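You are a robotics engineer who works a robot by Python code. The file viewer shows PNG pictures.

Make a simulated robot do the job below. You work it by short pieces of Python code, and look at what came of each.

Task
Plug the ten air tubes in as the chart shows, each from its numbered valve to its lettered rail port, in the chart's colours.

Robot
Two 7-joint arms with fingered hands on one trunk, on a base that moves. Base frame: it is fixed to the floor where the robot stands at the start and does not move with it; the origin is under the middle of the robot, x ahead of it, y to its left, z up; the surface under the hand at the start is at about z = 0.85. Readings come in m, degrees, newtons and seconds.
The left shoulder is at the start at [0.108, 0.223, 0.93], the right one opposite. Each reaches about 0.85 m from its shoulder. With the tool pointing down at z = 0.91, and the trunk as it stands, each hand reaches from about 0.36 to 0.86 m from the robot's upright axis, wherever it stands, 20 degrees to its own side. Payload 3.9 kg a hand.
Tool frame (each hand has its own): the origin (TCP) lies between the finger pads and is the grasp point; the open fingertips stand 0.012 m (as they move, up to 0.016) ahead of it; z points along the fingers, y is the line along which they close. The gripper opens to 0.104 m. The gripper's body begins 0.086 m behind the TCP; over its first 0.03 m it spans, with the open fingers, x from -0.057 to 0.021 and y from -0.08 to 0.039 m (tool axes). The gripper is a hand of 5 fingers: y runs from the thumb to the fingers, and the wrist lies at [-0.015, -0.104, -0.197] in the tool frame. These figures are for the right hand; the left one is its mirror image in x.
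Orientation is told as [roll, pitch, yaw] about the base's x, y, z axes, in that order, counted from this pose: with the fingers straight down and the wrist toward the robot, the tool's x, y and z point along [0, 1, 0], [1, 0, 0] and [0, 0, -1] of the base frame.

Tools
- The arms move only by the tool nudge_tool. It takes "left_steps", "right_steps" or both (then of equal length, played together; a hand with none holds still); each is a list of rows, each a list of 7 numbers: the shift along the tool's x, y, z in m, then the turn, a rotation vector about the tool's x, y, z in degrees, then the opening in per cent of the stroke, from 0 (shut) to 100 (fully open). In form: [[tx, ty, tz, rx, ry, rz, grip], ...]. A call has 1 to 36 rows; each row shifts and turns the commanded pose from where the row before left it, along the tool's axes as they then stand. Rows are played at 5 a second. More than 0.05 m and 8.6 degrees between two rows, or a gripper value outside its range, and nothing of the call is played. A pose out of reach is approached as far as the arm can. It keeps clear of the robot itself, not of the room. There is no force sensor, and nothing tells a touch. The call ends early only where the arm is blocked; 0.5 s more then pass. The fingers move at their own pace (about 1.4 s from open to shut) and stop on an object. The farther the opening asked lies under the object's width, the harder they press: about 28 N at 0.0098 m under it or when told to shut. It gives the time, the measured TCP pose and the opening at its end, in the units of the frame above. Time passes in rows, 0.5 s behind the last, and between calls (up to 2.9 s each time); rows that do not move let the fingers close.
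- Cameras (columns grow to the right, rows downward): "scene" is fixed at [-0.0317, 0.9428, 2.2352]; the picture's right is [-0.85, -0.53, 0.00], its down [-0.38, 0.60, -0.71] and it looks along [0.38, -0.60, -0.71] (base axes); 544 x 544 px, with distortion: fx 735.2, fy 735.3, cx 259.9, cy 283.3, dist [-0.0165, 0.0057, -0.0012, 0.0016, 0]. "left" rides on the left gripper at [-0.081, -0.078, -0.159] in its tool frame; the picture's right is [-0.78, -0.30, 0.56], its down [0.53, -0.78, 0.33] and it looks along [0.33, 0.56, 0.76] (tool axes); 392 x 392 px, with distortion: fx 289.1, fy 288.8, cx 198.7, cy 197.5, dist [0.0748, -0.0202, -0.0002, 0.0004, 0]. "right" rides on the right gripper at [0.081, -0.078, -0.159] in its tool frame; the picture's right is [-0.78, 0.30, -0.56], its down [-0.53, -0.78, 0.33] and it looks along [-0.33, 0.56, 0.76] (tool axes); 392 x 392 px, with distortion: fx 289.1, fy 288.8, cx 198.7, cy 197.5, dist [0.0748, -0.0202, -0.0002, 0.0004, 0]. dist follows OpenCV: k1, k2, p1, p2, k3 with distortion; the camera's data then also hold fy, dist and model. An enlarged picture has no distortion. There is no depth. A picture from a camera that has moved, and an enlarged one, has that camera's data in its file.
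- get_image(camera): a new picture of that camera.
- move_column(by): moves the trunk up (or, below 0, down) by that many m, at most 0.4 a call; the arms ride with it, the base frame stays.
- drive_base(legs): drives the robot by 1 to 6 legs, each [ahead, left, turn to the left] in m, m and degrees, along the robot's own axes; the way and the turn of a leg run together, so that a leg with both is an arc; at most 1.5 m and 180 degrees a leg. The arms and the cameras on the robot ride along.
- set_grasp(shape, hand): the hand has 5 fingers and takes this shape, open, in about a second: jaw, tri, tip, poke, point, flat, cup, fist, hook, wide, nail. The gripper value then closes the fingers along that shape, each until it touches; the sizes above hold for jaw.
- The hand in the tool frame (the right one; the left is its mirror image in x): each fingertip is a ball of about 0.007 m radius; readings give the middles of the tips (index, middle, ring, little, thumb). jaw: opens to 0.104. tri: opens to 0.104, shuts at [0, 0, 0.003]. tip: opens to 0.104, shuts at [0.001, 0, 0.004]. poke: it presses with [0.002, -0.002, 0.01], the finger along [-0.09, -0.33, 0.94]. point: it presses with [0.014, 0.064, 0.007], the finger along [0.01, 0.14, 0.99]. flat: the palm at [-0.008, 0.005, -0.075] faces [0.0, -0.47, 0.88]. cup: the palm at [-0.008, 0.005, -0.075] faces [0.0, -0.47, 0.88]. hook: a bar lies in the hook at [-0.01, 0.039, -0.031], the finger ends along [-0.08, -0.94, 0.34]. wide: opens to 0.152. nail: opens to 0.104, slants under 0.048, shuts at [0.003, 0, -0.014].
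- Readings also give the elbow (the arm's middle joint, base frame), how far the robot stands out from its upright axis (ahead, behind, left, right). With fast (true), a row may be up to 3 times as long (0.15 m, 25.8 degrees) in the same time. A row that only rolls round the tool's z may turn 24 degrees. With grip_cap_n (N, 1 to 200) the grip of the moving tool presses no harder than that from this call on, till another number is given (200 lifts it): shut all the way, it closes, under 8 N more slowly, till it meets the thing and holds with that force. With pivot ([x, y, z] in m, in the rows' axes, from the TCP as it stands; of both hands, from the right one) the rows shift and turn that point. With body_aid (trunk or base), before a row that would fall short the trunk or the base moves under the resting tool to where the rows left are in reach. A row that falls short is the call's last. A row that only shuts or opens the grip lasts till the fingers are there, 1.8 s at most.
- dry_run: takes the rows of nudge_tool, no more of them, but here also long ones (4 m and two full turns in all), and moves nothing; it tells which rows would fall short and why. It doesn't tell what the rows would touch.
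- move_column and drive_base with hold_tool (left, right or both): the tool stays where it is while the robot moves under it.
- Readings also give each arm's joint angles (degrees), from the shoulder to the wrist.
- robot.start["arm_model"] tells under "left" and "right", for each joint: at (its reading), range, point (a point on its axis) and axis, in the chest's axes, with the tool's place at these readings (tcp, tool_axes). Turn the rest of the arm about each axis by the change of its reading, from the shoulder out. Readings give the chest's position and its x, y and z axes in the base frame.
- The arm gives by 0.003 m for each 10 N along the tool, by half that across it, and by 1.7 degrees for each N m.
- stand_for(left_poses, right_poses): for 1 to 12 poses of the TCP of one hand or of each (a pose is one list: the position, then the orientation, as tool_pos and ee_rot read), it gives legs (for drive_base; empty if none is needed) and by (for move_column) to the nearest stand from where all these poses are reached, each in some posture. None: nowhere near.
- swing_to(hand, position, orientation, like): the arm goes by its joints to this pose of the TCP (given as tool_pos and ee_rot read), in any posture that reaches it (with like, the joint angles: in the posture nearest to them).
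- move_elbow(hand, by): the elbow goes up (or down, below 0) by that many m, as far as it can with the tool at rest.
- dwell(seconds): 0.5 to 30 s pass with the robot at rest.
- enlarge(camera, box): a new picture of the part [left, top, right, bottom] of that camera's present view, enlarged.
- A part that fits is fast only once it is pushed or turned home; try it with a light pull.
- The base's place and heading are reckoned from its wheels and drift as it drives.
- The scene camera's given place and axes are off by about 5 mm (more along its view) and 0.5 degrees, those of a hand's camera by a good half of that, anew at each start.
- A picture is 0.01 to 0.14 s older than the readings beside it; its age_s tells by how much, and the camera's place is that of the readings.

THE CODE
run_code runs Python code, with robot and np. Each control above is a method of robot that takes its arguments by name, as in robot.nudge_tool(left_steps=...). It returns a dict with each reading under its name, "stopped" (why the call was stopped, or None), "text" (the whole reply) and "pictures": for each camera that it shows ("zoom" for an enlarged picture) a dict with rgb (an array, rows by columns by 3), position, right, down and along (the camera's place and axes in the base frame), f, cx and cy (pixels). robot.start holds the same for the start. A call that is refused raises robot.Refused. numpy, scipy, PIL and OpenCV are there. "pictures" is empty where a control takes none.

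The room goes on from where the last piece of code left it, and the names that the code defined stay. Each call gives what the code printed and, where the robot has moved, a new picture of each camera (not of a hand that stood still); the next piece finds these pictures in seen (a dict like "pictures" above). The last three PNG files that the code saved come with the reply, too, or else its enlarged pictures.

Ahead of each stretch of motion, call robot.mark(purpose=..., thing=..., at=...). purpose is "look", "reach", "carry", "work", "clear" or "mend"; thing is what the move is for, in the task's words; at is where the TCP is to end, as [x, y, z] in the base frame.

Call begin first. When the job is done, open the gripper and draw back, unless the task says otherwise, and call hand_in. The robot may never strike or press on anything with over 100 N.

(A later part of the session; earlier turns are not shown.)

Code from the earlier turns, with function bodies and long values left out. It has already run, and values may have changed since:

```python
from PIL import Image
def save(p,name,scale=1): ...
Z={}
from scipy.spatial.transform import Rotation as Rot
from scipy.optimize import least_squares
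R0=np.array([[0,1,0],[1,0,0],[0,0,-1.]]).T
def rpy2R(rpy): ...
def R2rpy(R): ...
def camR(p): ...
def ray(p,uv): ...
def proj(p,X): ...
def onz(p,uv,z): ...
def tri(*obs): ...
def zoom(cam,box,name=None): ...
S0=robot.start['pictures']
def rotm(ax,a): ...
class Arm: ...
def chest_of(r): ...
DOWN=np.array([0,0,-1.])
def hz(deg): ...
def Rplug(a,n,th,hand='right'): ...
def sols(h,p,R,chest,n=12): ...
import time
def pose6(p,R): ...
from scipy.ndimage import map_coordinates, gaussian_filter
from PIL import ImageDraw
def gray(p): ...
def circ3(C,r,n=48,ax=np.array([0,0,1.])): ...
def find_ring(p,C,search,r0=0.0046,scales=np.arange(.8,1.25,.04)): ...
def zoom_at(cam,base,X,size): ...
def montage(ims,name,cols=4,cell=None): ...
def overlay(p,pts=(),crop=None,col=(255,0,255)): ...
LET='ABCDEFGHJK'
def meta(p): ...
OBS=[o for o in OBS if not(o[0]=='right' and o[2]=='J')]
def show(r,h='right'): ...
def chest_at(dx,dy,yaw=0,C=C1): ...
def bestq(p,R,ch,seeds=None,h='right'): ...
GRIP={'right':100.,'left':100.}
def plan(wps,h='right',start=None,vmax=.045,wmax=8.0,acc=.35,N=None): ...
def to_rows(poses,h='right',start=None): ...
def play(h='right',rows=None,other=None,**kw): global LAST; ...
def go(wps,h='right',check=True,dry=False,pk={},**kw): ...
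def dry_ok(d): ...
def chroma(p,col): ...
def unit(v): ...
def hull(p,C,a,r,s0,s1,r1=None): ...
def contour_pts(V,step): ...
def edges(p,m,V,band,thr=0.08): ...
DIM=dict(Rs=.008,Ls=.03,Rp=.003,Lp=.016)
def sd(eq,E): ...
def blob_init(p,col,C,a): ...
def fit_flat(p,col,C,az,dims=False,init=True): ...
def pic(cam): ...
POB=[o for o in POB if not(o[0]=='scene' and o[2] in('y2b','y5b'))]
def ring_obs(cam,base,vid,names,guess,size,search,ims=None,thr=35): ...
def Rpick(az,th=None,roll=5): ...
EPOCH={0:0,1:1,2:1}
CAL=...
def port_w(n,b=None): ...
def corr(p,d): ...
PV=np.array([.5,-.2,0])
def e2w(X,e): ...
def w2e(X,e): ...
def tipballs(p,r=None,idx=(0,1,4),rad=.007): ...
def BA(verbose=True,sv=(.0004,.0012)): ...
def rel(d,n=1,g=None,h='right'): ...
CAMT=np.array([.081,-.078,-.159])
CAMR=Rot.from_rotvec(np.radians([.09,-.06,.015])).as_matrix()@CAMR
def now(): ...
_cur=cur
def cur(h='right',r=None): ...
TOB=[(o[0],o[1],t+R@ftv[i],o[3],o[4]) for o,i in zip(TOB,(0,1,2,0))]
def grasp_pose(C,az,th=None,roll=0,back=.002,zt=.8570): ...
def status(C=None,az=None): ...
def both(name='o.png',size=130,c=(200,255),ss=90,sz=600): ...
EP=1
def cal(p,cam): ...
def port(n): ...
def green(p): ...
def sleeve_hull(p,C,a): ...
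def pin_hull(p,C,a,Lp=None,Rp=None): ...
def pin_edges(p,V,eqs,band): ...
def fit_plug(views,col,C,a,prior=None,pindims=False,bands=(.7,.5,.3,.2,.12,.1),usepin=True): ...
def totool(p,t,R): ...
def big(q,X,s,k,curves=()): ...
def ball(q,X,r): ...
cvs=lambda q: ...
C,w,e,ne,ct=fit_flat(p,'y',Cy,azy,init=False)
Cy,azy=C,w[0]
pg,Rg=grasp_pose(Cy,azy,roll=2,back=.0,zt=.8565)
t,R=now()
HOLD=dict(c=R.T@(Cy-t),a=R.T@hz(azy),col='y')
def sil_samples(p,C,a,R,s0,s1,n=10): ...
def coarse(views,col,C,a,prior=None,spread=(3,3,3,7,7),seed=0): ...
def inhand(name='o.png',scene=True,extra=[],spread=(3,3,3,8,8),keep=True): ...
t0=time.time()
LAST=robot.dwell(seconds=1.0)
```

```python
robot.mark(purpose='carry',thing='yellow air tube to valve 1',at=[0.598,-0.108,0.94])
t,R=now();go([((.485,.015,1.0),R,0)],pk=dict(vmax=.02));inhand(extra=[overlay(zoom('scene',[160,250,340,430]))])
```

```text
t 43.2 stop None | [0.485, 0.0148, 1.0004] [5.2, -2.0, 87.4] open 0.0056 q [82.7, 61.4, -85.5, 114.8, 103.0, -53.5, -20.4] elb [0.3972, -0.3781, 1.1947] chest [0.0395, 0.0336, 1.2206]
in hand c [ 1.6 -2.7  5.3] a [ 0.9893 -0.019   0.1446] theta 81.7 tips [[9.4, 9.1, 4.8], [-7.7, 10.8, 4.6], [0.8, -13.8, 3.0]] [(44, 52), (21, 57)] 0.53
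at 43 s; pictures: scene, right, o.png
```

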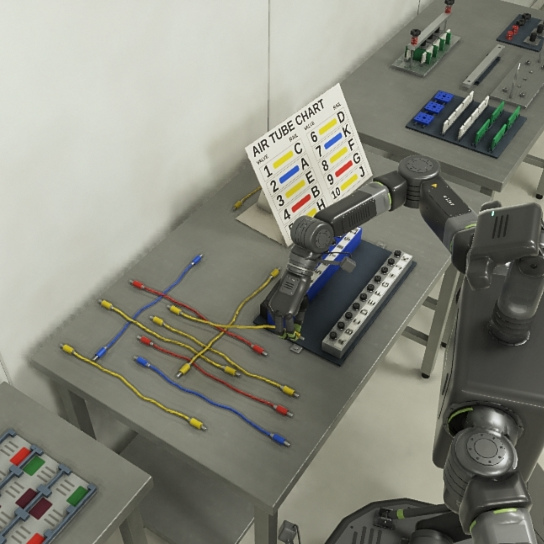

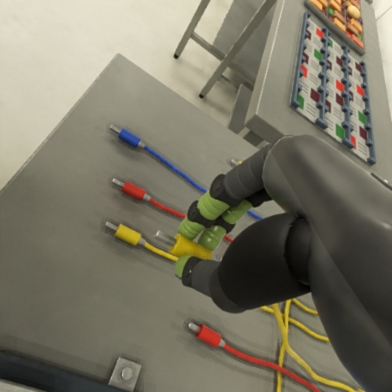

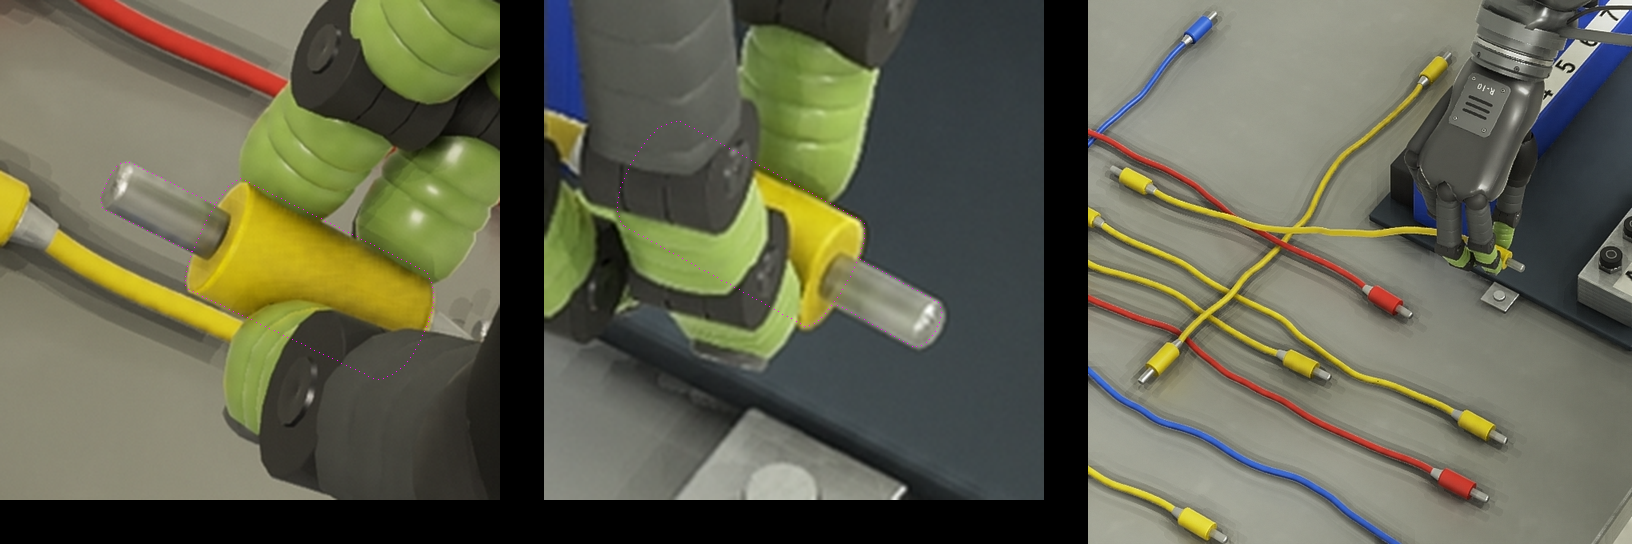

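```python
t,R=now();pS=cal(pic('scene'),'scene');Xc=t+R@CAMT
q=cal(zoom_at('scene',pS,Xc,90),'scene');Rc=R@CAMR
im,f_=big(q,Xc,130,3);d=ImageDraw.Draw(im);c=np.floor(proj(q,Xc));T_=lambda X:tuple((proj(q,X)-c+130+.5)*3-.5)
for k,col in enumerate([(255,0,0),(0,255,0),(0,0,255)]): d.line([T_(Xc),T_(Xc+.02*Rc[:,k])],fill=col)
d.line([T_(Xc),T_(Xc+.02*R[:,0])],fill=(255,255,0));im.save('a.png')
q2=cal(zoom('scene',[290,300,380,390]),'scene');Z['railend']=q2;overlay(q2).resize((1088,1088),Image.LANCZOS).save('b.png')
print('px per mm',q['f']/((Xc-q['position'])@q['along'])*3/1e3)
```

```text
px per mm 8.726594325321358
at 43 s; pictures: a.png, b.png
```

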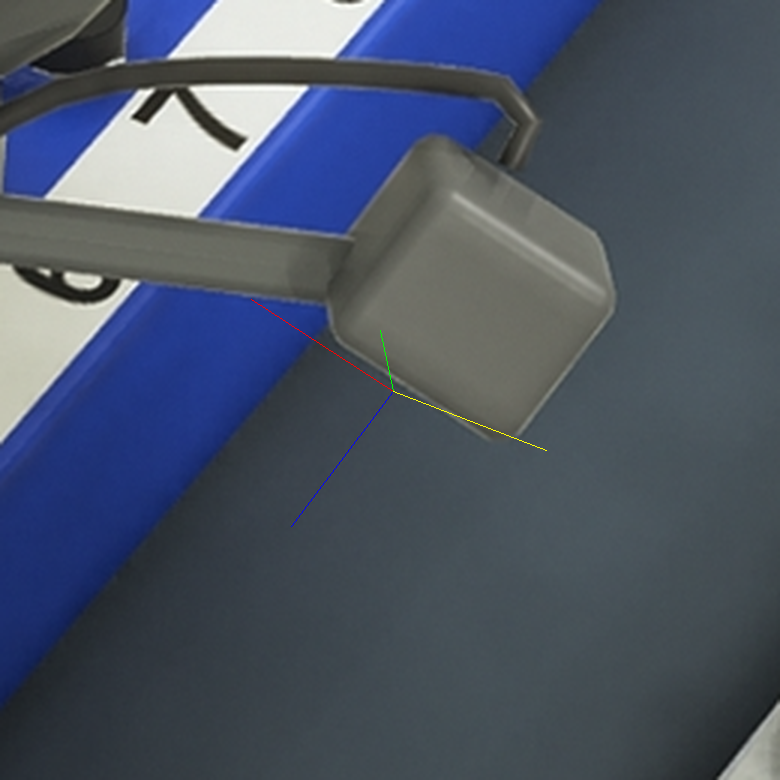

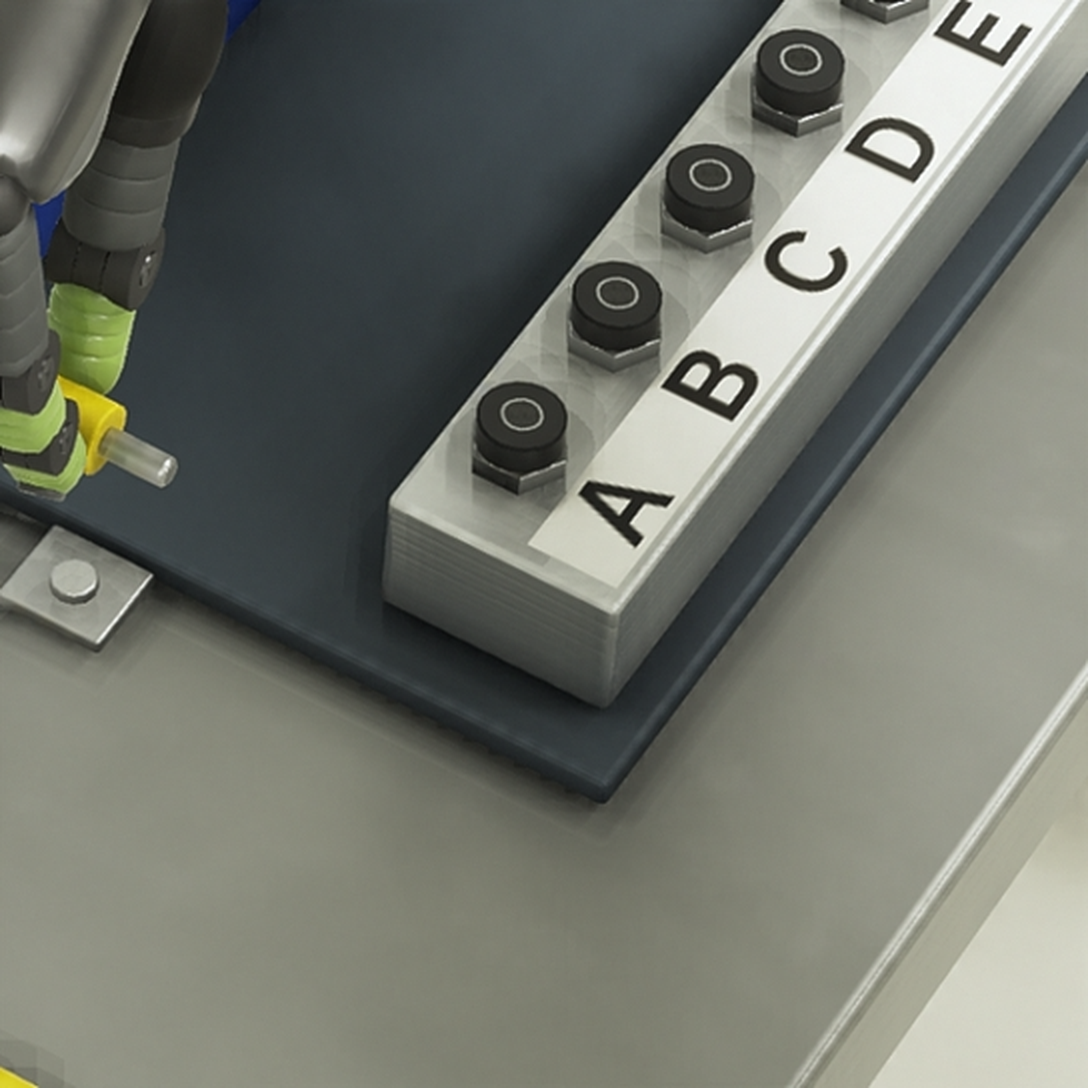

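```python
def chest(): return chest_of(LAST)
def ins_pose(n,psi,h,tilt=0,hold=None):
    """TCP pose with the pin's tip h above the mouth of port n; tilt>0 raises the wrist"""
    H=hold or HOLD;a=unit(H['a']);nt=unit(np.array([0,0,1.])-a*a[2]);Rt=np.array([a,nt,np.cross(a,nt)]).T;nw=hz(psi);Rw=np.array([DOWN,nw,np.cross(DOWN,nw)]).T
    R=rotm(hz(psi+90),np.radians(tilt))@Rw@Rt.T;tip=H['c']+a*(DIM['Ls']/2+DIM['Lp']);return port(n)+[0,0,h]-R@tip,R
HB=np.array([[x,y,z] for x in(-.0115,.0115) for y in(-.0115,.0115) for z in(0,-.021)])@CAMR.T+CAMT+CAMR@CAL['he'][:3]
def camlow(p,R): W=p+HB@R.T;return W[W[:,2].argmin()]
print('plate top/edges',[onz(Z['railend'],(u/2,v/2),z) for u,v,z in[(605,785,.856),(605,802,.85),(608,708,.856),(610,612,.888),(390,503,.888)]])
HOLD.update(c=np.array([.0003,-.002,.007]),a=unit([.997,-.035,.07]))
for tl in(0,4,6): p_,R_=ins_pose('1',38,-.0132,tl);print(tl,p_,R2rpy(R_),camlow(p_,R_))
def drypath(wps,h='right'):
    ps_=plan(wps,h,vmax=.12,wmax=20,acc=5);rows=to_rows(ps_,h);return len(rows),robot.dry_run(**{h+'_steps':rows[:36]})['text'].split('\nright fingertips')[0]
print(drypath([(*ins_pose('1',38,.08,4),0),(*ins_pose('1',38,-.0132,6),0)]))
for n in 'ACE':
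    for psi in(0,10):
        p_,R_=ins_pose(n,psi,-.0132);print(n,psi,camlow(p_,R_),drypath([(p_+[0,0,.08],R_,0),(p_,R_,0)]))
for C,az in(((.76,0),30),((.74,0),30),((.74,.02),50),((.78,-.05),30),((.72,-.1),0)):
    p_,R_=grasp_pose([*C,.856],az,88,2);b=bestq(p_,R_,chest(),[[95,30,-95,80,40,-55,100],[90,0,-90,40,20,-60,140]]);print(C,az,b and (round(b[0]),b[1].round()))
```

```text
plate top/edges [array([ 0.3989, -0.0664,  0.856 ]), array([ 0.3988, -0.0671,  0.85  ]), array([ 0.4076, -0.0837,  0.856 ]), array([ 0.4084, -0.0811,  0.888 ]), array([ 0.4581, -0.0822,  0.888 ])]
0 [ 0.591  -0.1109  0.9382] [-85.9838  -2.0056 127.8592] [ 0.503  -0.2845  0.8453]
4 [ 0.5925 -0.1097  0.9386] [-81.9814  -1.9909 127.7196] [ 0.4997 -0.2871  0.8582]
6 [ 0.5932 -0.1091  0.9388] [-79.9802  -1.9799 127.6503] [ 0.4983 -0.2881  0.8648]
(6, 'every row is in reach')
A 0 [ 0.2592 -0.1858  0.8231] (6, 'right hand would fall short: row 3, 4, 5, 6 (row 3: joint 4 at its end (1 is at the shoulder); short by 0.022 m and 16.0 degrees; another posture of the arm reaches the last pose; with body_aid the robot looks for a place from which the rows are in reach)')
A 10 [ 0.276  -0.2164  0.8231] (6, 'right hand would fall short: row 3, 4, 5, 6 (row 3: joint 4 at its end (1 is at the shoulder); short by 0.019 m and 13.0 degrees; another posture of the arm reaches the last pose; with body_aid the robot looks for a place from which the rows are in reach)')
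C 0 [ 0.2577 -0.262   0.8231] (6, 'right hand would fall short: row 3, 4, 5, 6 (row 3: joint 4 at its end (1 is at the shoulder); short by 0.036 m and 17.0 degrees; another posture of the arm reaches the last pose; with body_aid the robot looks for a place from which the rows are in reach)')
C 10 [ 0.2745 -0.2926  0.8231] (6, 'right hand would fall short: row 3, 4, 5, 6 (row 3: joint 4 at its end (1 is at the shoulder); short by 0.028 m and 13.0 degrees; another posture of the arm reaches the last pose; with body_aid the robot looks for a place from which the rows are in reach)')
E 0 [ 0.2563 -0.3382  0.8231] (6, 'right hand would fall short: row 3, 4, 5, 6 (row 3: joint 4 at its end (1 is at the shoulder); short by 0.045 m and 16.0 degrees; another posture of the arm reaches the last pose; with body_aid the robot looks for a place from which the rows are in reach)')
E 10 [ 0.273  -0.3688  0.8231] (6, 'right hand would fall short: row 3, 4 (row 3: joint 4 at its end (1 is at the shoulder); short by 0.026 m and 9.0 degrees; another posture of the arm reaches the last pose; with body_aid the robot looks for a place from which the rows are in reach)')
(0.76, 0) 30 (28, array([ 77.,   8., -98.,  30.,  53., -83., 111.]))
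(0.74, 0) 30 (28, array([ 77.,  13., -98.,  43.,  52., -87., 117.]))
(0.74, 0.02) 50 (37, array([  79.,   19., -102.,   56.,   49.,  -78.,  108.]))
(0.78, -0.05) 30 (29, array([ 77.,  13., -98.,  31.,  53., -79., 107.]))
(0.72, -0.1) 0 (16, array([ 76.,  20., -93.,  41.,  56., -99., 133.]))
at 43 s; pictures: scene
```

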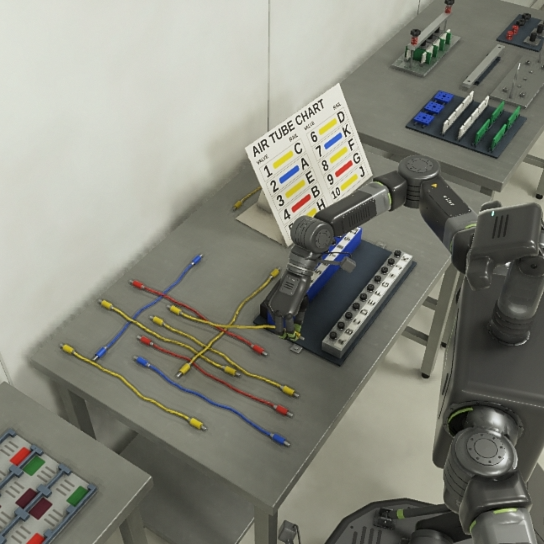

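```python
p_,R_=ins_pose('1',38,0,3)
t,R=now();Rm=Rot.from_rotvec(Rot.from_matrix(R_@R.T).as_rotvec()*.4).as_matrix()@R
go([((.50,-.08,1.07),Rm,0),((.55,-.20,1.08),R_,0)],pk=dict(vmax=.025,wmax=6));inhand(extra=[overlay(zoom('scene',[150,190,350,390]))])
```

```text
t 48.0 stop None | [0.5499, -0.2017, 1.0816] [-83.3, -2.1, 127.6] open 0.0 q [134.5, 113.6, -137.1, 107.1, 158.5, -56.4, -172.4] elb [0.1708, -0.4812, 1.1254] chest [0.0387, 0.0315, 1.2171]
in hand c [-3.1 -1.8 -1.3] a [0.9873 0.1264 0.0961] theta 84.4 tips [[9.5, 2.0, 3.7], [-9.6, 0.4, 3.0], [-0.1, -0.9, 2.1]] [(0, 14), (0, 23)] 0.46
at 48 s; pictures: scene, right, o.png
```

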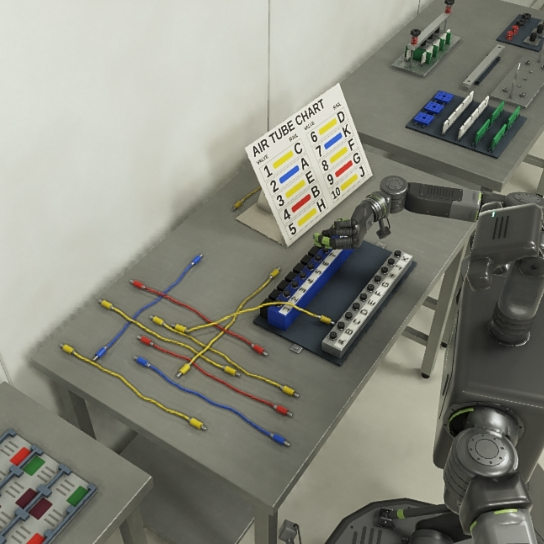

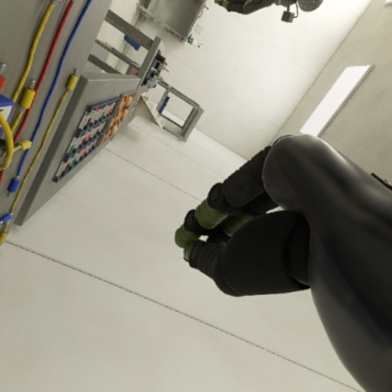

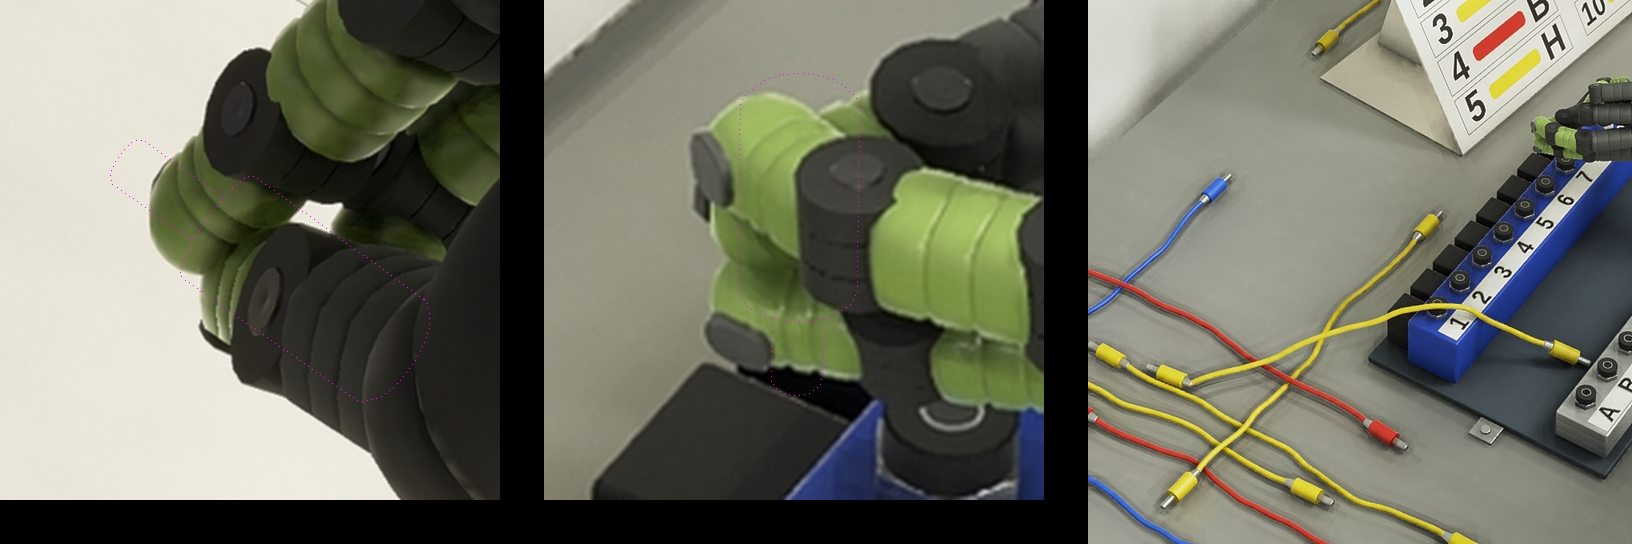

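```python
a=cal(zoom('scene',[255,270,345,360]),'scene');b=cal(zoom('right',[0,60,130,190]),'right');c=cal(zoom('scene',[150,280,240,370]),'scene');Z['fa'],Z['fb'],Z['fc']=a,b,c
save(a,'a.png',2);save(b,'b.png',2);save(c,'c.png',2);print(LAST['text'])
```

```text
t: 48.0
left_tool_pos: [0.1986, 0.6175, 1.0217]
left_ee_rot: [0.2, -0.1, 49.9]
left_opening: 0.1036
left_shape: jaw
left_fingertips: [[-0.0067, 0.0574, 0.0028], [0.011, 0.0586, 0.0036], [0.0277, 0.059, 0.0], [0.0424, 0.0568, -0.0192], [0.0001, -0.0589, 0.002]]
left_joint angles: [90.2, 110.8, -89.4, 128.4, 60.3, -66.9, 55.5]
left_elbow: [-0.1793, 0.5251, 1.2199]
right_tool_pos: [0.5499, -0.2017, 1.0816]
right_ee_rot: [-83.3, -2.1, 127.6]
right_opening: 0.0
right_shape: tri
right_fingertips: [[0.0095, 0.002, 0.0037], [-0.0096, 0.0004, 0.003], [-0.0255, -0.004, -0.0653], [-0.0374, -0.0054, -0.0701], [-0.0001, -0.0009, 0.0021]]
right_joint angles: [134.5, 113.6, -137.1, 107.1, 158.5, -56.4, -172.4]
right_elbow: [0.1708, -0.4812, 1.1254]
right joints allow a turn about the tool's z of: [20.0, -70.0]
trunk travel left (down, up): [-0.332, 0.059]
robot x, y, heading: [0.065, 0.042, 18.0]
stands out: [0.401, 0.349, 0.596, 0.603]
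chest position: [0.0387, 0.0315, 1.2171]
chest axes: [[0.951, 0.3088, -0.0126], [-0.3088, 0.9511, 0.0], [0.012, 0.0039, 0.9999]]
at 48 s; pictures: a.png, b.png, c.png
```

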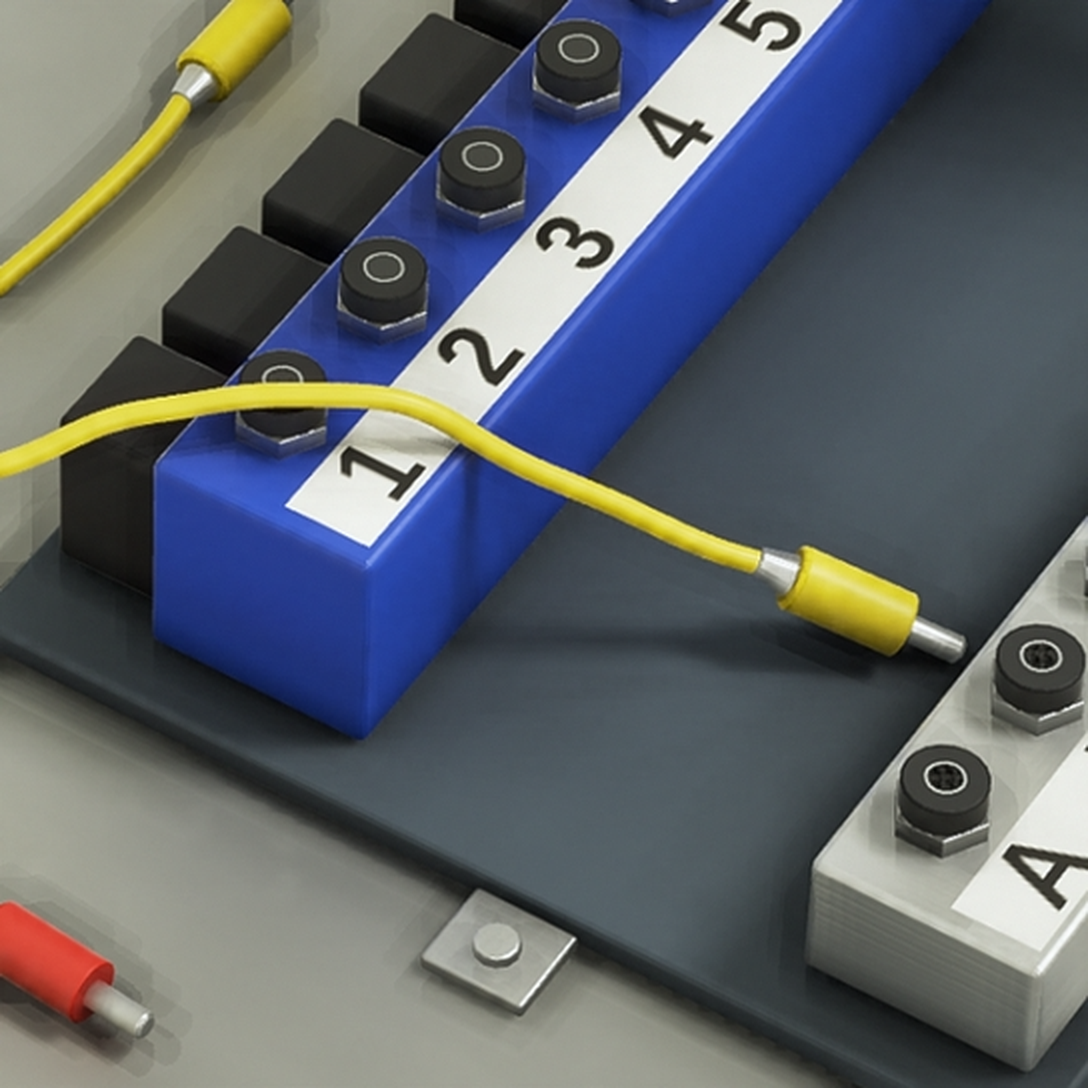

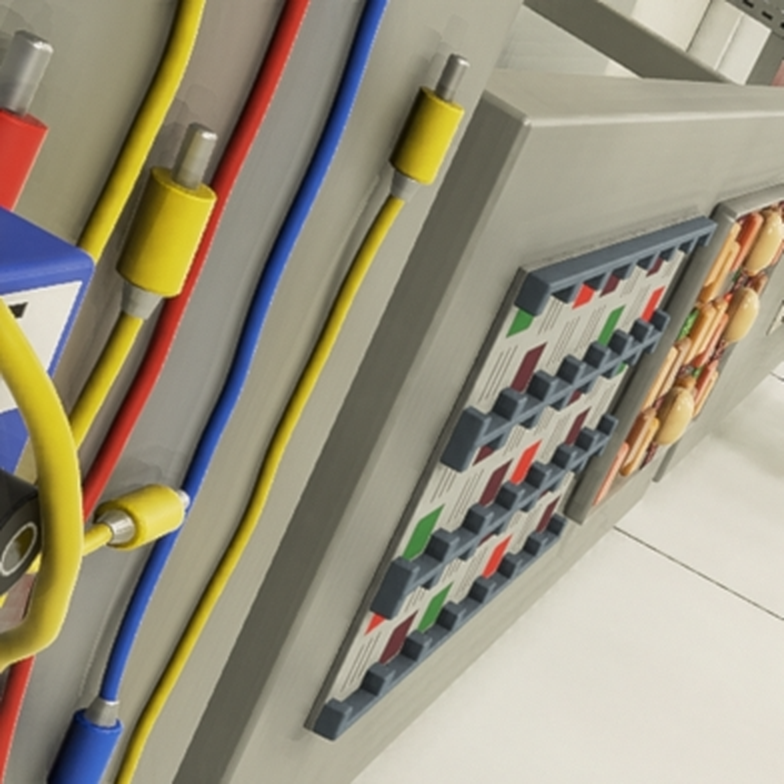

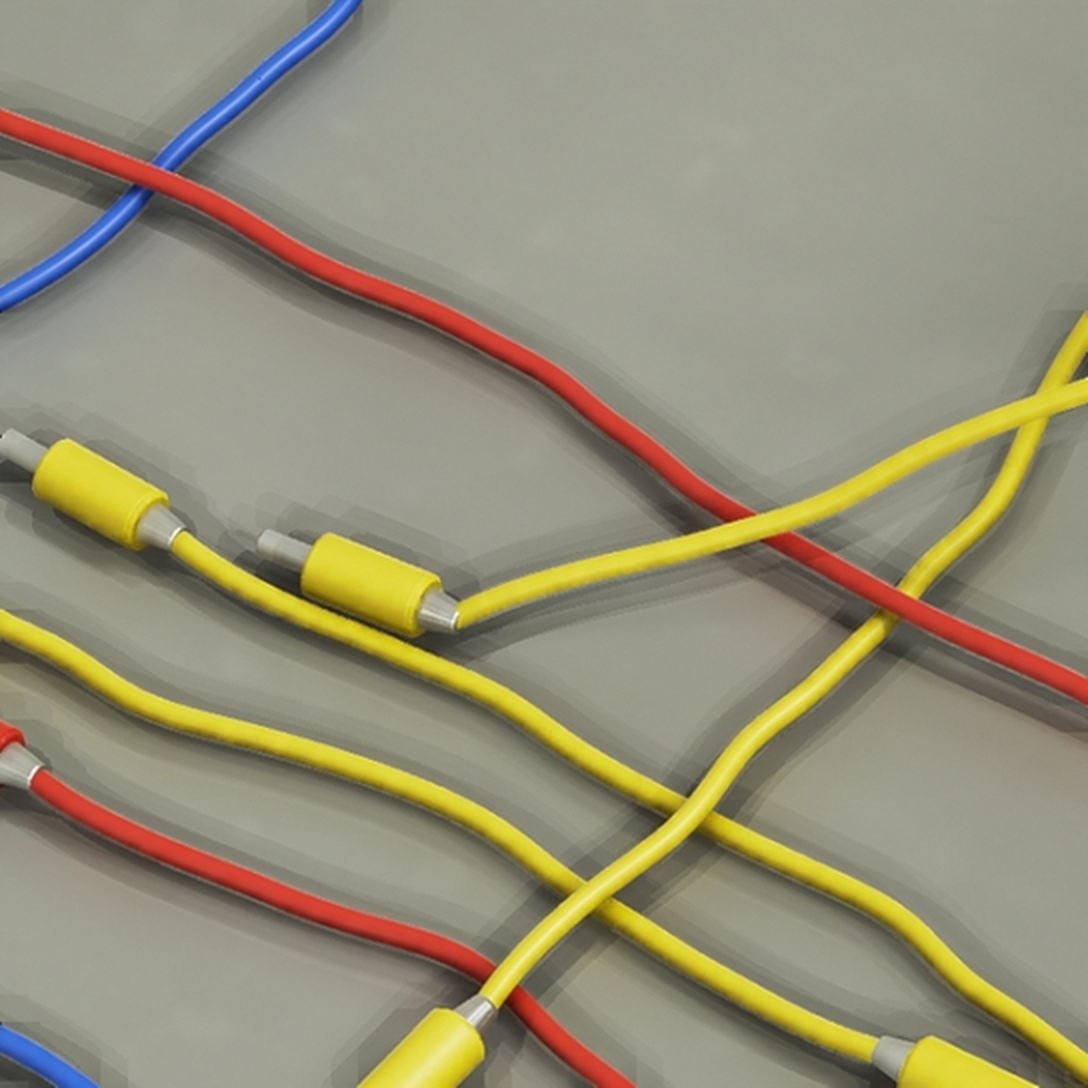

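```python
def RL(yaw,pitch=0): return rotm([0,0,1],np.radians(yaw))@rotm([0,1,0],np.radians(-pitch))@R0
seedsL=[[90,40,-90,95,60,-60,30],[70,50,-80,100,100,-50,-20],[60,40,-60,100,0,-20,0],[90,20,-90,70,40,-40,0],[95,30,-95,80,40,-55,100]]
TL={'y4':((.68,-.045,.87),RL(-55)),'b2':((.54,.19,.845),RL(-90)),'y1':((.71,.25,.845),RL(-90)),'r1':((.71,-.01,.845),RL(-90)),'y5':((.70,.02,.845),RL(0)),'y2':((.73,.09,.845),RL(-90)),'y3':((.58,.06,.845),RL(-90)),'b1':((.9,.08,.845),RL(0)),
 'up':((.53,-.05,1.28),RL(-70,45)),'upv':((.53,-.05,1.28),RL(-90,15)),'v1':((.55,-.08,1.17),RL(-70,45)),'v5':((.55,-.23,1.17),RL(-70,45)),'v10':((.55,-.42,1.17),RL(-70,45))}
TR={'air':((.58,-.08,1.02),38),'airB':((.50,-.1,1.05),38),'v1':((.597,-.108,.94),38),'v6':((.594,-.3,.94),45),'v10':((.59,-.45,.94),38),'A':((.442,-.105,.917),30),'B':((.442,-.143,.917),10),'Bh':((.442,-.143,.98),10),'D':((.44,-.22,.917),10),'G':((.438,-.335,.917),10),'J':((.436,-.41,.917),10)}
print('base          ',*[f'{k:>4}' for k in list(TL)+['|']+list(TR)])
for yaw in(0,-12,-24):
 for dx in(.08,.13,.18):
  for dy in(-.03,-.13):
    ch=chest_at(dx,dy,yaw);o1=[bestq(p,R,ch,seedsL,'left') for p,R in TL.values()];o2=[bestq(p,Rplug(DOWN,hz(ps_),68),ch) for p,ps_ in TR.values()]
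    print(f'{dx:4} {dy:5} {yaw:3}',*[f'{round(o[0]) if o else "-":>4}' for o in o1],'   |',*[f'{round(o[0]) if o else "-":>4}' for o in o2])
```

```text
base             y4   b2   y1   r1   y5   y2   y3   b1   up  upv   v1   v5  v10    |  air airB   v1   v6  v10    A    B   Bh    D    G    J
0.08 -0.03   0   35   54    -    -   37    -   54    -   35   41   36   39    5    |   42   22   53   44   25   19   11    -   14   26   37
0.08 -0.13   0   48   46    -    -   51    -   52    -   36   35   35   39   24    |   43   23   53   60   46   20   13    4   10   15   22
0.13 -0.03   0   42   50   16   29   43   19   57    -   25   43   25   38    7    |   30   12   42   50   31   12    5    -    8   20   32
0.13 -0.13   0   55   48    -   37   55    -   57    -   26   36   24   28   25    |   32   13   42   52   51   13    7    -    4    9   17
0.18 -0.03   0   47   39   44   41   45   49   45    -   15   42   15   28    7    |   20    3   31   52   35    5    -    -    4   17   29
0.18 -0.13   0   52   47   29   52   46   46   46   18   16   36   13   18   25    |   22    4   31   41   53    7    -    -    -    5   13
0.08 -0.03 -12   54   51    -   29   53   12   58    -   25   43   26   38   20    |   53   33   55   37    -   27   18   10   21   32   43
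0.08 -0.13 -12   66   40    -   34   58    -   52    -   27   35   25   28   38    |   44   33   44   53   39   28   19   12   17   21   28
0.13 -0.03 -12   58   40   42   53   48   51   46    -   16   42   15   28   21    |   41   22   52   44   24   19   10    -   14   25   37
0.13 -0.13 -12   53   39   23   53   46   44   47   10   17   37   14   18   38    |   42   22   49   59   45   20   12    4   10   15   22
0.18 -0.03 -12   46   30   45   60   41   55   35   47    6   33    5   19   20    |   30   12   41   48   30   11    4    -    8   20   32
0.18 -0.13 -12   41   38   39   56   35   49   36   50    8   31    4    8   33    |   31   12   41   51   49   12    6    -    4    9   17
0.08 -0.03 -24   58   41   39   54   51   47   47    -   17   43   16   27   36    |   40   43   37   14    -   36   25   18   29   40   51
0.08 -0.13 -24   54   28    -   48   47   40   45    -   19   35   16   18   40    |   29   41   27   38   21   36   26   19   25   30   37
0.13 -0.03 -24   46   32   36   58   41   49   36   45    7   33    6   18   35    |   47   32   45   35    -   27   17    9   21   33   44
0.13 -0.13 -24   42   32   30   50   36   41   38   47   10   32    6    8   31    |   34   32   34   49   37   27   18   10   17   22   29
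0.18 -0.03 -24   35   23   33   56   31   51   26   63    -   24    -   10   32    |   40   21   52   41   21   18   10    -   14   26   38
0.18 -0.13 -24   31   32   24   53   26   40   28   67    -   23    -    -   24    |   38   21   40   57   43   19   11    -    9   15   23
at 48 s; pictures: none, as the robot has not moved
```

```python
Mx=np.diag([-1.,1,1]);CT={'right':CAMT,'left':Mx@CAMT};CR={'right':CAMR,'left':Mx@CAMR@Mx}
print(CR['left'].T)
def now(h='right'):
    p=pic(h);R=Rot.from_matrix(camR(p)).as_matrix()@CR[h].T;return p['position']-R@CT[h],R
def cur(h='right',r=None): return now(h) if r is None else _cur(h,r)
print(now('left')[0],R2rpy(now('left')[1]),LAST['left_tool_pos'],LAST['left_ee_rot'])
def drive_to(x,y,hd,**kw):
    global LAST,EP
    x0,y0,h0=LAST['robot x, y, heading'];d=rotm([0,0,1],-np.radians(h0))[:2,:2]@[x-x0,y-y0];a=np.radians(hd-h0)
    V=np.eye(2) if abs(a)<1e-3 else np.array([[np.sin(a),np.cos(a)-1],[1-np.cos(a),np.sin(a)]])/a
    l=np.linalg.solve(V,d);LAST=robot.drive_base(legs=[[float(l[0]),float(l[1]),float(hd-h0)]],**kw)
    CAL['ep'][EP+1]=CAL['ep'][EP].copy();EP+=1;print(LAST['stopped'],LAST['robot x, y, heading'],'epoch',EP)
robot.mark(purpose='mend',thing='yellow air tube for valve 1',at=[0.68,-0.045,0.88])
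drive_to(.10,-.08,-18);show(LAST);show(LAST,'left')
TH=68;RW=Rplug(DOWN,hz(35),TH);pW=np.array([.50,-.24,1.04]);b=bestq(pW,RW,chest(),[[70,75,-70,100,0,30,0]]);print(b)
```

```text
[[-0.7758 -0.2963  0.5572]
 [ 0.5354 -0.7763  0.3327]
 [ 0.334   0.5564  0.7609]]
[0.2    0.6165 1.0205] [ 0.1519 -0.0538 49.8855] [0.1986, 0.6175, 1.0217] [0.2, -0.1, 49.9]
None [0.1005, -0.0823, -18.1] epoch 2
t 50.2 stop None | [0.3496, -0.5628, 1.0809] [-83.3, -1.9, 91.7] open 0.0 q [134.5, 113.6, -137.1, 107.2, 158.5, -56.5, -172.4] elb [-0.1217, -0.5634, 1.1264] chest [0.0749, -0.0729, 1.2171]
t 50.2 stop None | [0.5472, 0.3067, 1.0202] [0.1, -0.1, 13.8] open 0.1036 q [90.2, 110.9, -89.4, 128.4, 60.3, -66.9, 55.5] elb [0.1841, 0.4544, 1.2188] chest [0.0749, -0.0729, 1.2171]
(np.float64(36.52140819634002), array([ 79.0382,  52.0992, -91.5253, 107.4786, -28.6846,  36.1989,  24.1966]), array([ 0.1675, -0.5968,  1.173 ]))
at 50 s; pictures: scene, right, left
```

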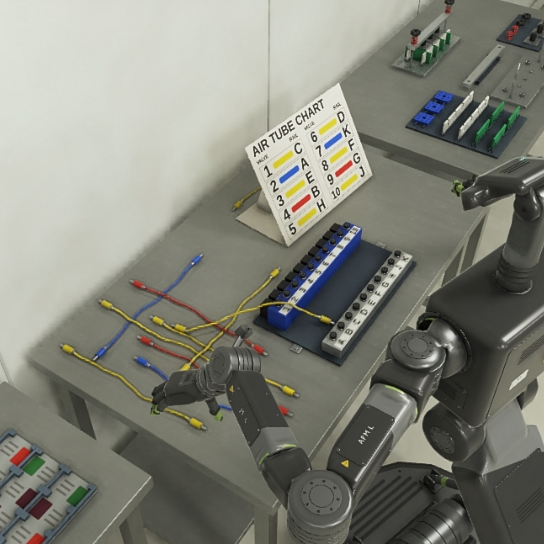

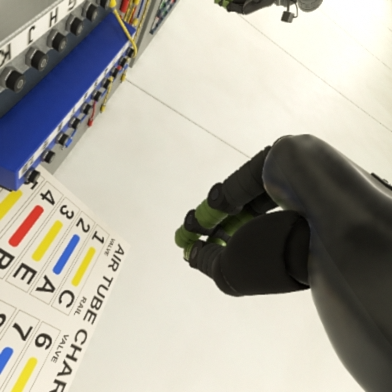

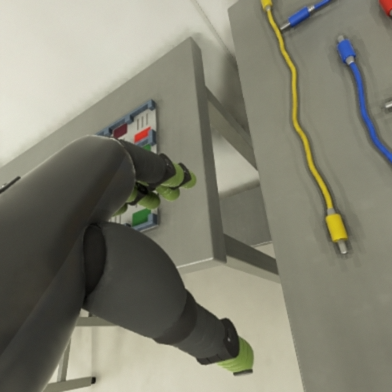

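```python
CAL['hl']=np.zeros(6);VID=[2]
def newview(): VID[0]+=1;EPOCH[VID[0]]=EP;return VID[0]
def cal(p,cam):
    if cam=='right': return corr(p,CAL['he'])
    if cam=='left': return corr(p,CAL['hl'])
    q=corr(p,CAL['sc']);e=CAL['ep'][EP];M=rotm([0,0,1],-e[2]);q['position']=w2e(q['position'],e)
    for k in('right','down','along'):q[k]=M@q[k]
    return q
def BA(verbose=True,sv=(.0003,.0008)):
    eps=[e for e in CAL['ep'] if e!=1];views=sorted({(o[0],o[1]) for o in OBS+POB if o[0]!='scene'});pls=sorted({o[2] for o in POB})
    p0={o[2]:CAL['pl'].get(o[2],onz(o[3],o[4],.858)[:2]) for o in POB}
    x0=np.r_[CAL['he'],CAL['sc'],CAL['blk'],CAL['zp'],CAL['hl'],np.ravel([CAL['ep'][e] for e in eps]),np.zeros(6*len(views)),np.ravel([p0[n] for n in pls])]
    def un(x):
        i=27;ep={e:x[i+3*k:i+3*k+3] for k,e in enumerate(eps)};ep[1]=np.zeros(3);i+=3*len(eps)
        vw={v:x[i+6*k:i+6*k+6] for k,v in enumerate(views)};i+=6*len(views);pl={n:x[i+2*k:i+2*k+2] for k,n in enumerate(pls)}
        return {'right':x[:6],'scene':x[6:12],'left':x[21:27]},x[12:20],x[20],ep,vw,pl
    allo=[(o,0) for o in OBS]+[(o,1) for o in POB]+[(o,2) for o in TOB];N=len(allo)
    Tt=np.array([o[3]['position'] for o,_ in allo]);RR=np.array([Rot.from_matrix(camR(o[3])).as_matrix() for o,_ in allo]);XY=np.array([[(o[4][0]-o[3]['cx'])/o[3]['f'],(o[4][1]-o[3]['cy'])/o[3]['f']] for o,_ in allo]);SG=np.array([(.0001,.00025,.0007)[k] for _,k in allo])
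    names=list(LET)+[str(i) for i in range(1,11)]
    def f(x):
        H,b,zp,ep,vw,pl=un(x);PW={n:port_w(n,b) for n in names};X=np.zeros((N,3));E=np.zeros((N,3));D=np.zeros((N,6))
        for i,(o,k) in enumerate(allo):
            X[i]=PW[o[2]] if k==0 else (pl[o[2]][0],pl[o[2]][1],zp) if k==1 else o[2];D[i]=H[o[0]]
            if o[0]!='scene' and k<2:E[i]=ep[EPOCH[o[1]]];D[i]+=vw[o[:2]]
            elif o[0]=='scene' and k==2:X[i]=e2w(o[2],ep[EPOCH[o[1]]])
        Y=X-PV;Y[:,:2]-=E[:,:2];c_,s_=np.cos(E[:,2]),np.sin(E[:,2]);X=np.c_[c_*Y[:,0]+s_*Y[:,1],-s_*Y[:,0]+c_*Y[:,1],Y[:,2]]+PV
        c=Rot.from_rotvec(-D[:,3:]).apply(np.einsum('nij,ni->nj',RR,X-Tt)-D[:,:3]);res=((c[:,:2]/c[:,2:]-XY)*c[:,2:]/SG[:,None]).ravel()
        hp=np.r_[[.003]*3,[.005]*3];pri=[H['right']/hp,H['left']/hp,H['scene']/np.r_[.005,.005,.01,[.009]*3]]+[(ep[e]-ep[e-1 if e>1 else 1])/[.01,.01,.015] for e in eps]+[vw[v]/np.r_[[sv[0]]*3,[sv[1]]*3] for v in views]
        return np.r_[res,np.concatenate(pri)]
    s=least_squares(f,x0,x_scale=1e-3,loss='soft_l1',f_scale=2.5,ftol=1e-6);H,b,zp,ep,vw,pl=un(s.x);sig=np.sqrt(np.diag(np.linalg.inv(s.jac.T@s.jac)))
    CAL.update(he=H['right'],sc=H['scene'],hl=H['left'],blk=b,zp=zp,ep=ep,vw=vw,pl=pl)
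    if verbose:
        u=np.r_[[1e3]*3,[57.3]*3];print('he',(H['right']*u).round(2),'+-',(sig[:6]*u).round(2));print('hl',(H['left']*u).round(2),'+-',(sig[21:27]*u).round(2));print('sc',(H['scene']*u).round(2));print('blk',b,'zp',round(zp,4),'ep',ep[EP],sig[27+3*eps.index(EP):][:3] if EP in eps else '')
        print('rms',np.sqrt((s.fun[:2*N]**2).mean()).round(2),'max',np.abs(s.fun[:2*N]).max().round(1),'tips',s.fun[2*N-2*len(TOB):2*N].round(1),{v:(vw[v]*u).round(2).tolist() for v in views if v[1]>=VID[0]-1})
def ring_obs(cam,vid,names,size=66,search=15,ims=None,thr=35,base=None):
    out={};base=cal(base or pic(cam),cam)
    for n in names:
        X=port(n);u,v=proj(base,X);W=base['rgb'].shape[1]
        if not(6<u<W-6 and 6<v<W-6) or (X-base['position'])@base['along']<.05: continue
        raw=zoom_at(cam,base,X,size);p=cal(raw,cam);uv,s,scv,E=find_ring(p,X,search,r0=.0039,scales=[.97,1,1.03])
        if ims is not None: im=overlay(p,[E[::3]],(uv,60));ImageDraw.Draw(im).text((2,2),f'{n} {scv:.0f}',fill=(255,0,0));ims.append(im)
        if scv>thr and abs(s-1)<.06: OBS.append((cam,vid,n,meta(raw),uv,s));out[n]=(uv-proj(p,X)).round(1).tolist()
    return out
def plug_obs(cam,vid,items,ims=None,size=66):
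    base=cal(pic(cam),cam)
    for n,col,az,uv in items:
        X=onz(base,uv,CAL['zp']) if uv else w2e(np.r_[CAL['pl'][n],CAL['zp']],CAL['ep'][EP]);raw=zoom_at(cam,base,X,size);p=cal(raw,cam);C,w,e,ne,ct=fit_flat(p,col,X,az)
        if ims is not None:ims.append(overlay(p,[ct],(proj(p,C),100)).resize((120,120)))
        print(n,C[:2],w.round(1),round(e,2),CAL['pl'].get(n))
        if e<.45:POB.append((cam,vid,n,meta(raw),proj(p,C)))
POB=[o if o[2] not in('y4a','y4b') else (o[0],o[1],o[2]+'_old',o[3],o[4]) for o in POB]
ims=[];v=newview();print(ring_obs('right',v,'KJHG',search=45,ims=ims,thr=25))
plug_obs('left',v,[('y1b','y',180,(337,228)),('b2a','b',0,(347,50)),('b1a','b',90,(298,18))],ims)
montage(ims,'o.png',8)
```

```text
{'K': [4.0, -4.7], 'J': [5.2, -3.5], 'H': [6.1, -2.4], 'G': [6.8, -1.3]}
y1b [0.5892 0.2413] [178.8] 0.47 None
b2a [0.8021 0.1669] [-1.2] 0.49 [0.8    0.1784]
b1a [0.9064 0.1999] [89.9] 0.08 [0.9024 0.2118]
at 50 s; pictures: o.png
```

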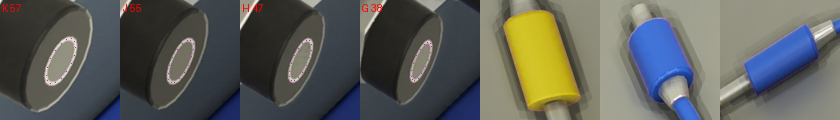

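```python
pW=np.array([.46,-.33,1.06]);b=bestq(pW,RW,chest(),[[70,75,-70,100,0,30,0]]);print(b)
robot.mark(purpose='reach',thing='plug of the yellow air tube for valve 1',at=[float(v) for v in pW])
LAST=robot.swing_to(hand='right',position=[float(v) for v in pW],orientation=[float(v) for v in R2rpy(RW)],like=[float(v) for v in b[1]]);show(LAST)
robot.mark(purpose='reach',thing='yellow air tube for valve 1',at=[0.69,-0.035,0.88])
LAST=robot.set_grasp(shape='nail',hand='left');GRIP['left']=100.
go([((.665,-.01,.965),RL(-55),24)],'left');print(LAST['left_fingertips'])
```

```text
(np.float64(36.561405796778075), array([ 77.0986,  66.0618, -85.9233, 107.4386, -25.1408,  50.4922,  20.0701]), array([ 0.0916, -0.6196,  1.1831]))
t 56.1 stop None | [0.4604, -0.3303, 1.0603] [-68.1, 0.2, 125.1] open 0.0 q [75.2, 66.4, -83.4, 108.2, -26.4, 50.5, 20.9] elb [0.0911, -0.6184, 1.1821] chest [0.074, -0.0737, 1.2176]
t 61.1 stop None | [0.6679, -0.0139, 0.9652] [0.0, 0.1, -54.8] open 0.0278 q [85.1, 58.6, -92.0, 98.2, 83.5, -46.8, 4.1] elb [0.4416, 0.3233, 1.1974] chest [0.0757, -0.0748, 1.2171]
[[-0.002, 0.0205, -0.0149], [0.0078, -0.0037, -0.0473], [0.0244, -0.0073, -0.0551], [0.0369, -0.0083, -0.0618], [-0.0022, -0.0223, -0.0155]]
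at 61 s; pictures: scene, right, left
```

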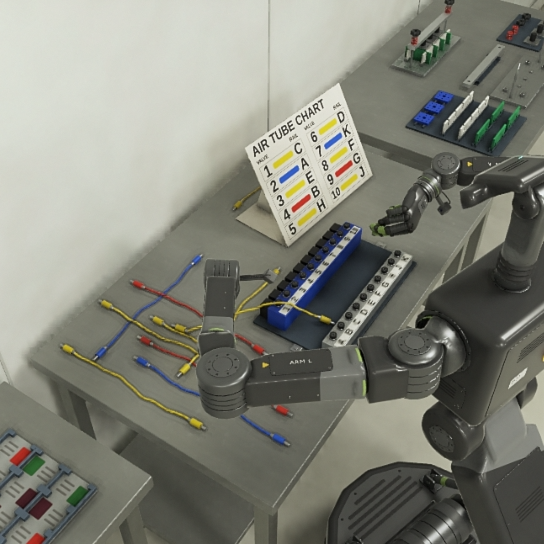

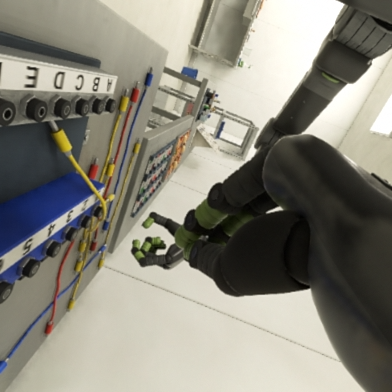

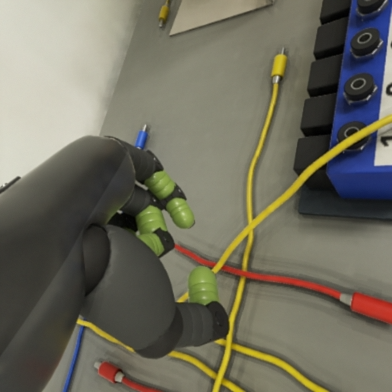

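```python
ims=[];v=newview()
print(ring_obs('right',v,list('ABCDE')+['3','4','5','6'],search=20,ims=ims,thr=30))
print(ring_obs('left',v,['2','3','4'],search=60,ims=ims))
plug_obs('left',v,[('y5b','y',-90,(280,66)),('b1b','b',-90,(141,139)),('r1b','r',174,(368,307))],ims)
montage(ims,'o.png',8);BA()
def tipballs(p,h='right',idx=(0,1,4),rad=.007):
    t,R=now(h);return [proj(p,circ3(t+R@np.array(LAST[h+'_fingertips'][i]),rad,90,unit(t-p['position']))) for i in idx]
pl_=zoom('left',[140,180,270,310]);overlay(pl_,tipballs(cal(pl_,'left'),'left',(0,4))).resize((784,784),Image.LANCZOS).save('t.png');print([b.mean(0)*2+.5 for b in tipballs(cal(pl_,'left'),'left',(0,4))])
tl,Rl=now('left');pr_=cal(zoom_at('right',cal(pic('right'),'right'),tl+Rl@[0,0,-.015],66),'right');overlay(pr_,tipballs(pr_,'left',(0,4))).resize((784,784),Image.LANCZOS).save('u.png');print([b.mean(0)*2+.5 for b in tipballs(pr_,'left',(0,4))],tl)
```

```text
{'A': [2.0, 1.7], 'B': [1.7, 1.0], 'C': [1.1, -0.4], 'D': [0.6, -1.5], 'E': [-0.7, -3.3], '3': [-2.5, 2.7], '4': [-3.7, 2.7], '5': [-5.3, 2.6], '6': [-7.8, 2.7]}
{'2': [55.7, -58.8]}
y5b [ 0.6879 -0.2519] [-91.8] 0.23 [ 0.6933 -0.2434]
b1b [ 0.8998 -0.182 ] [-91.3] 0.22 None
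r1b [ 0.582 -0.004] [172.6] 1.01 [ 0.5877 -0.0008]
he [-1.42  3.62  2.05  0.02 -0.24 -0.03] +- [0.45 0.44 0.49 0.06 0.06 0.05]
hl [-3.    2.4   4.67 -0.16 -0.12 -0.08] +- [1.84 1.09 1.87 0.13 0.23 0.25]
sc [ 0.13  1.31  4.07 -0.48 -0.68 -0.48]
blk [ 0.5978 -0.1073 -0.891   0.038   0.155   0.      0.9247  0.9026] zp 0.8565 ep [0.0011 0.0026 0.0075] [0.0007 0.0007 0.0016]
rms 0.3 max 1.1 tips [-0.2 -0.   0.5  0.4 -0.2  0.1  0.   0.4] {('left', 3): [-0.06, -0.04, -0.0, 0.01, -0.01, -0.01], ('left', 4): [0.04, 0.06, 0.04, -0.01, 0.01, 0.01], ('right', 3): [-0.08, 0.1, 0.08, -0.0, -0.01, -0.03], ('right', 4): [0.13, -0.12, -0.08, 0.0, 0.01, 0.01]}
[array([290.7025, 210.1327]), array([415.1886, 582.118 ])]
[array([342.4629, 495.0336]), array([455.4372, 271.5923])] [ 0.6668 -0.0135  0.9648]
at 61 s; pictures: o.png, t.png, u.png
```

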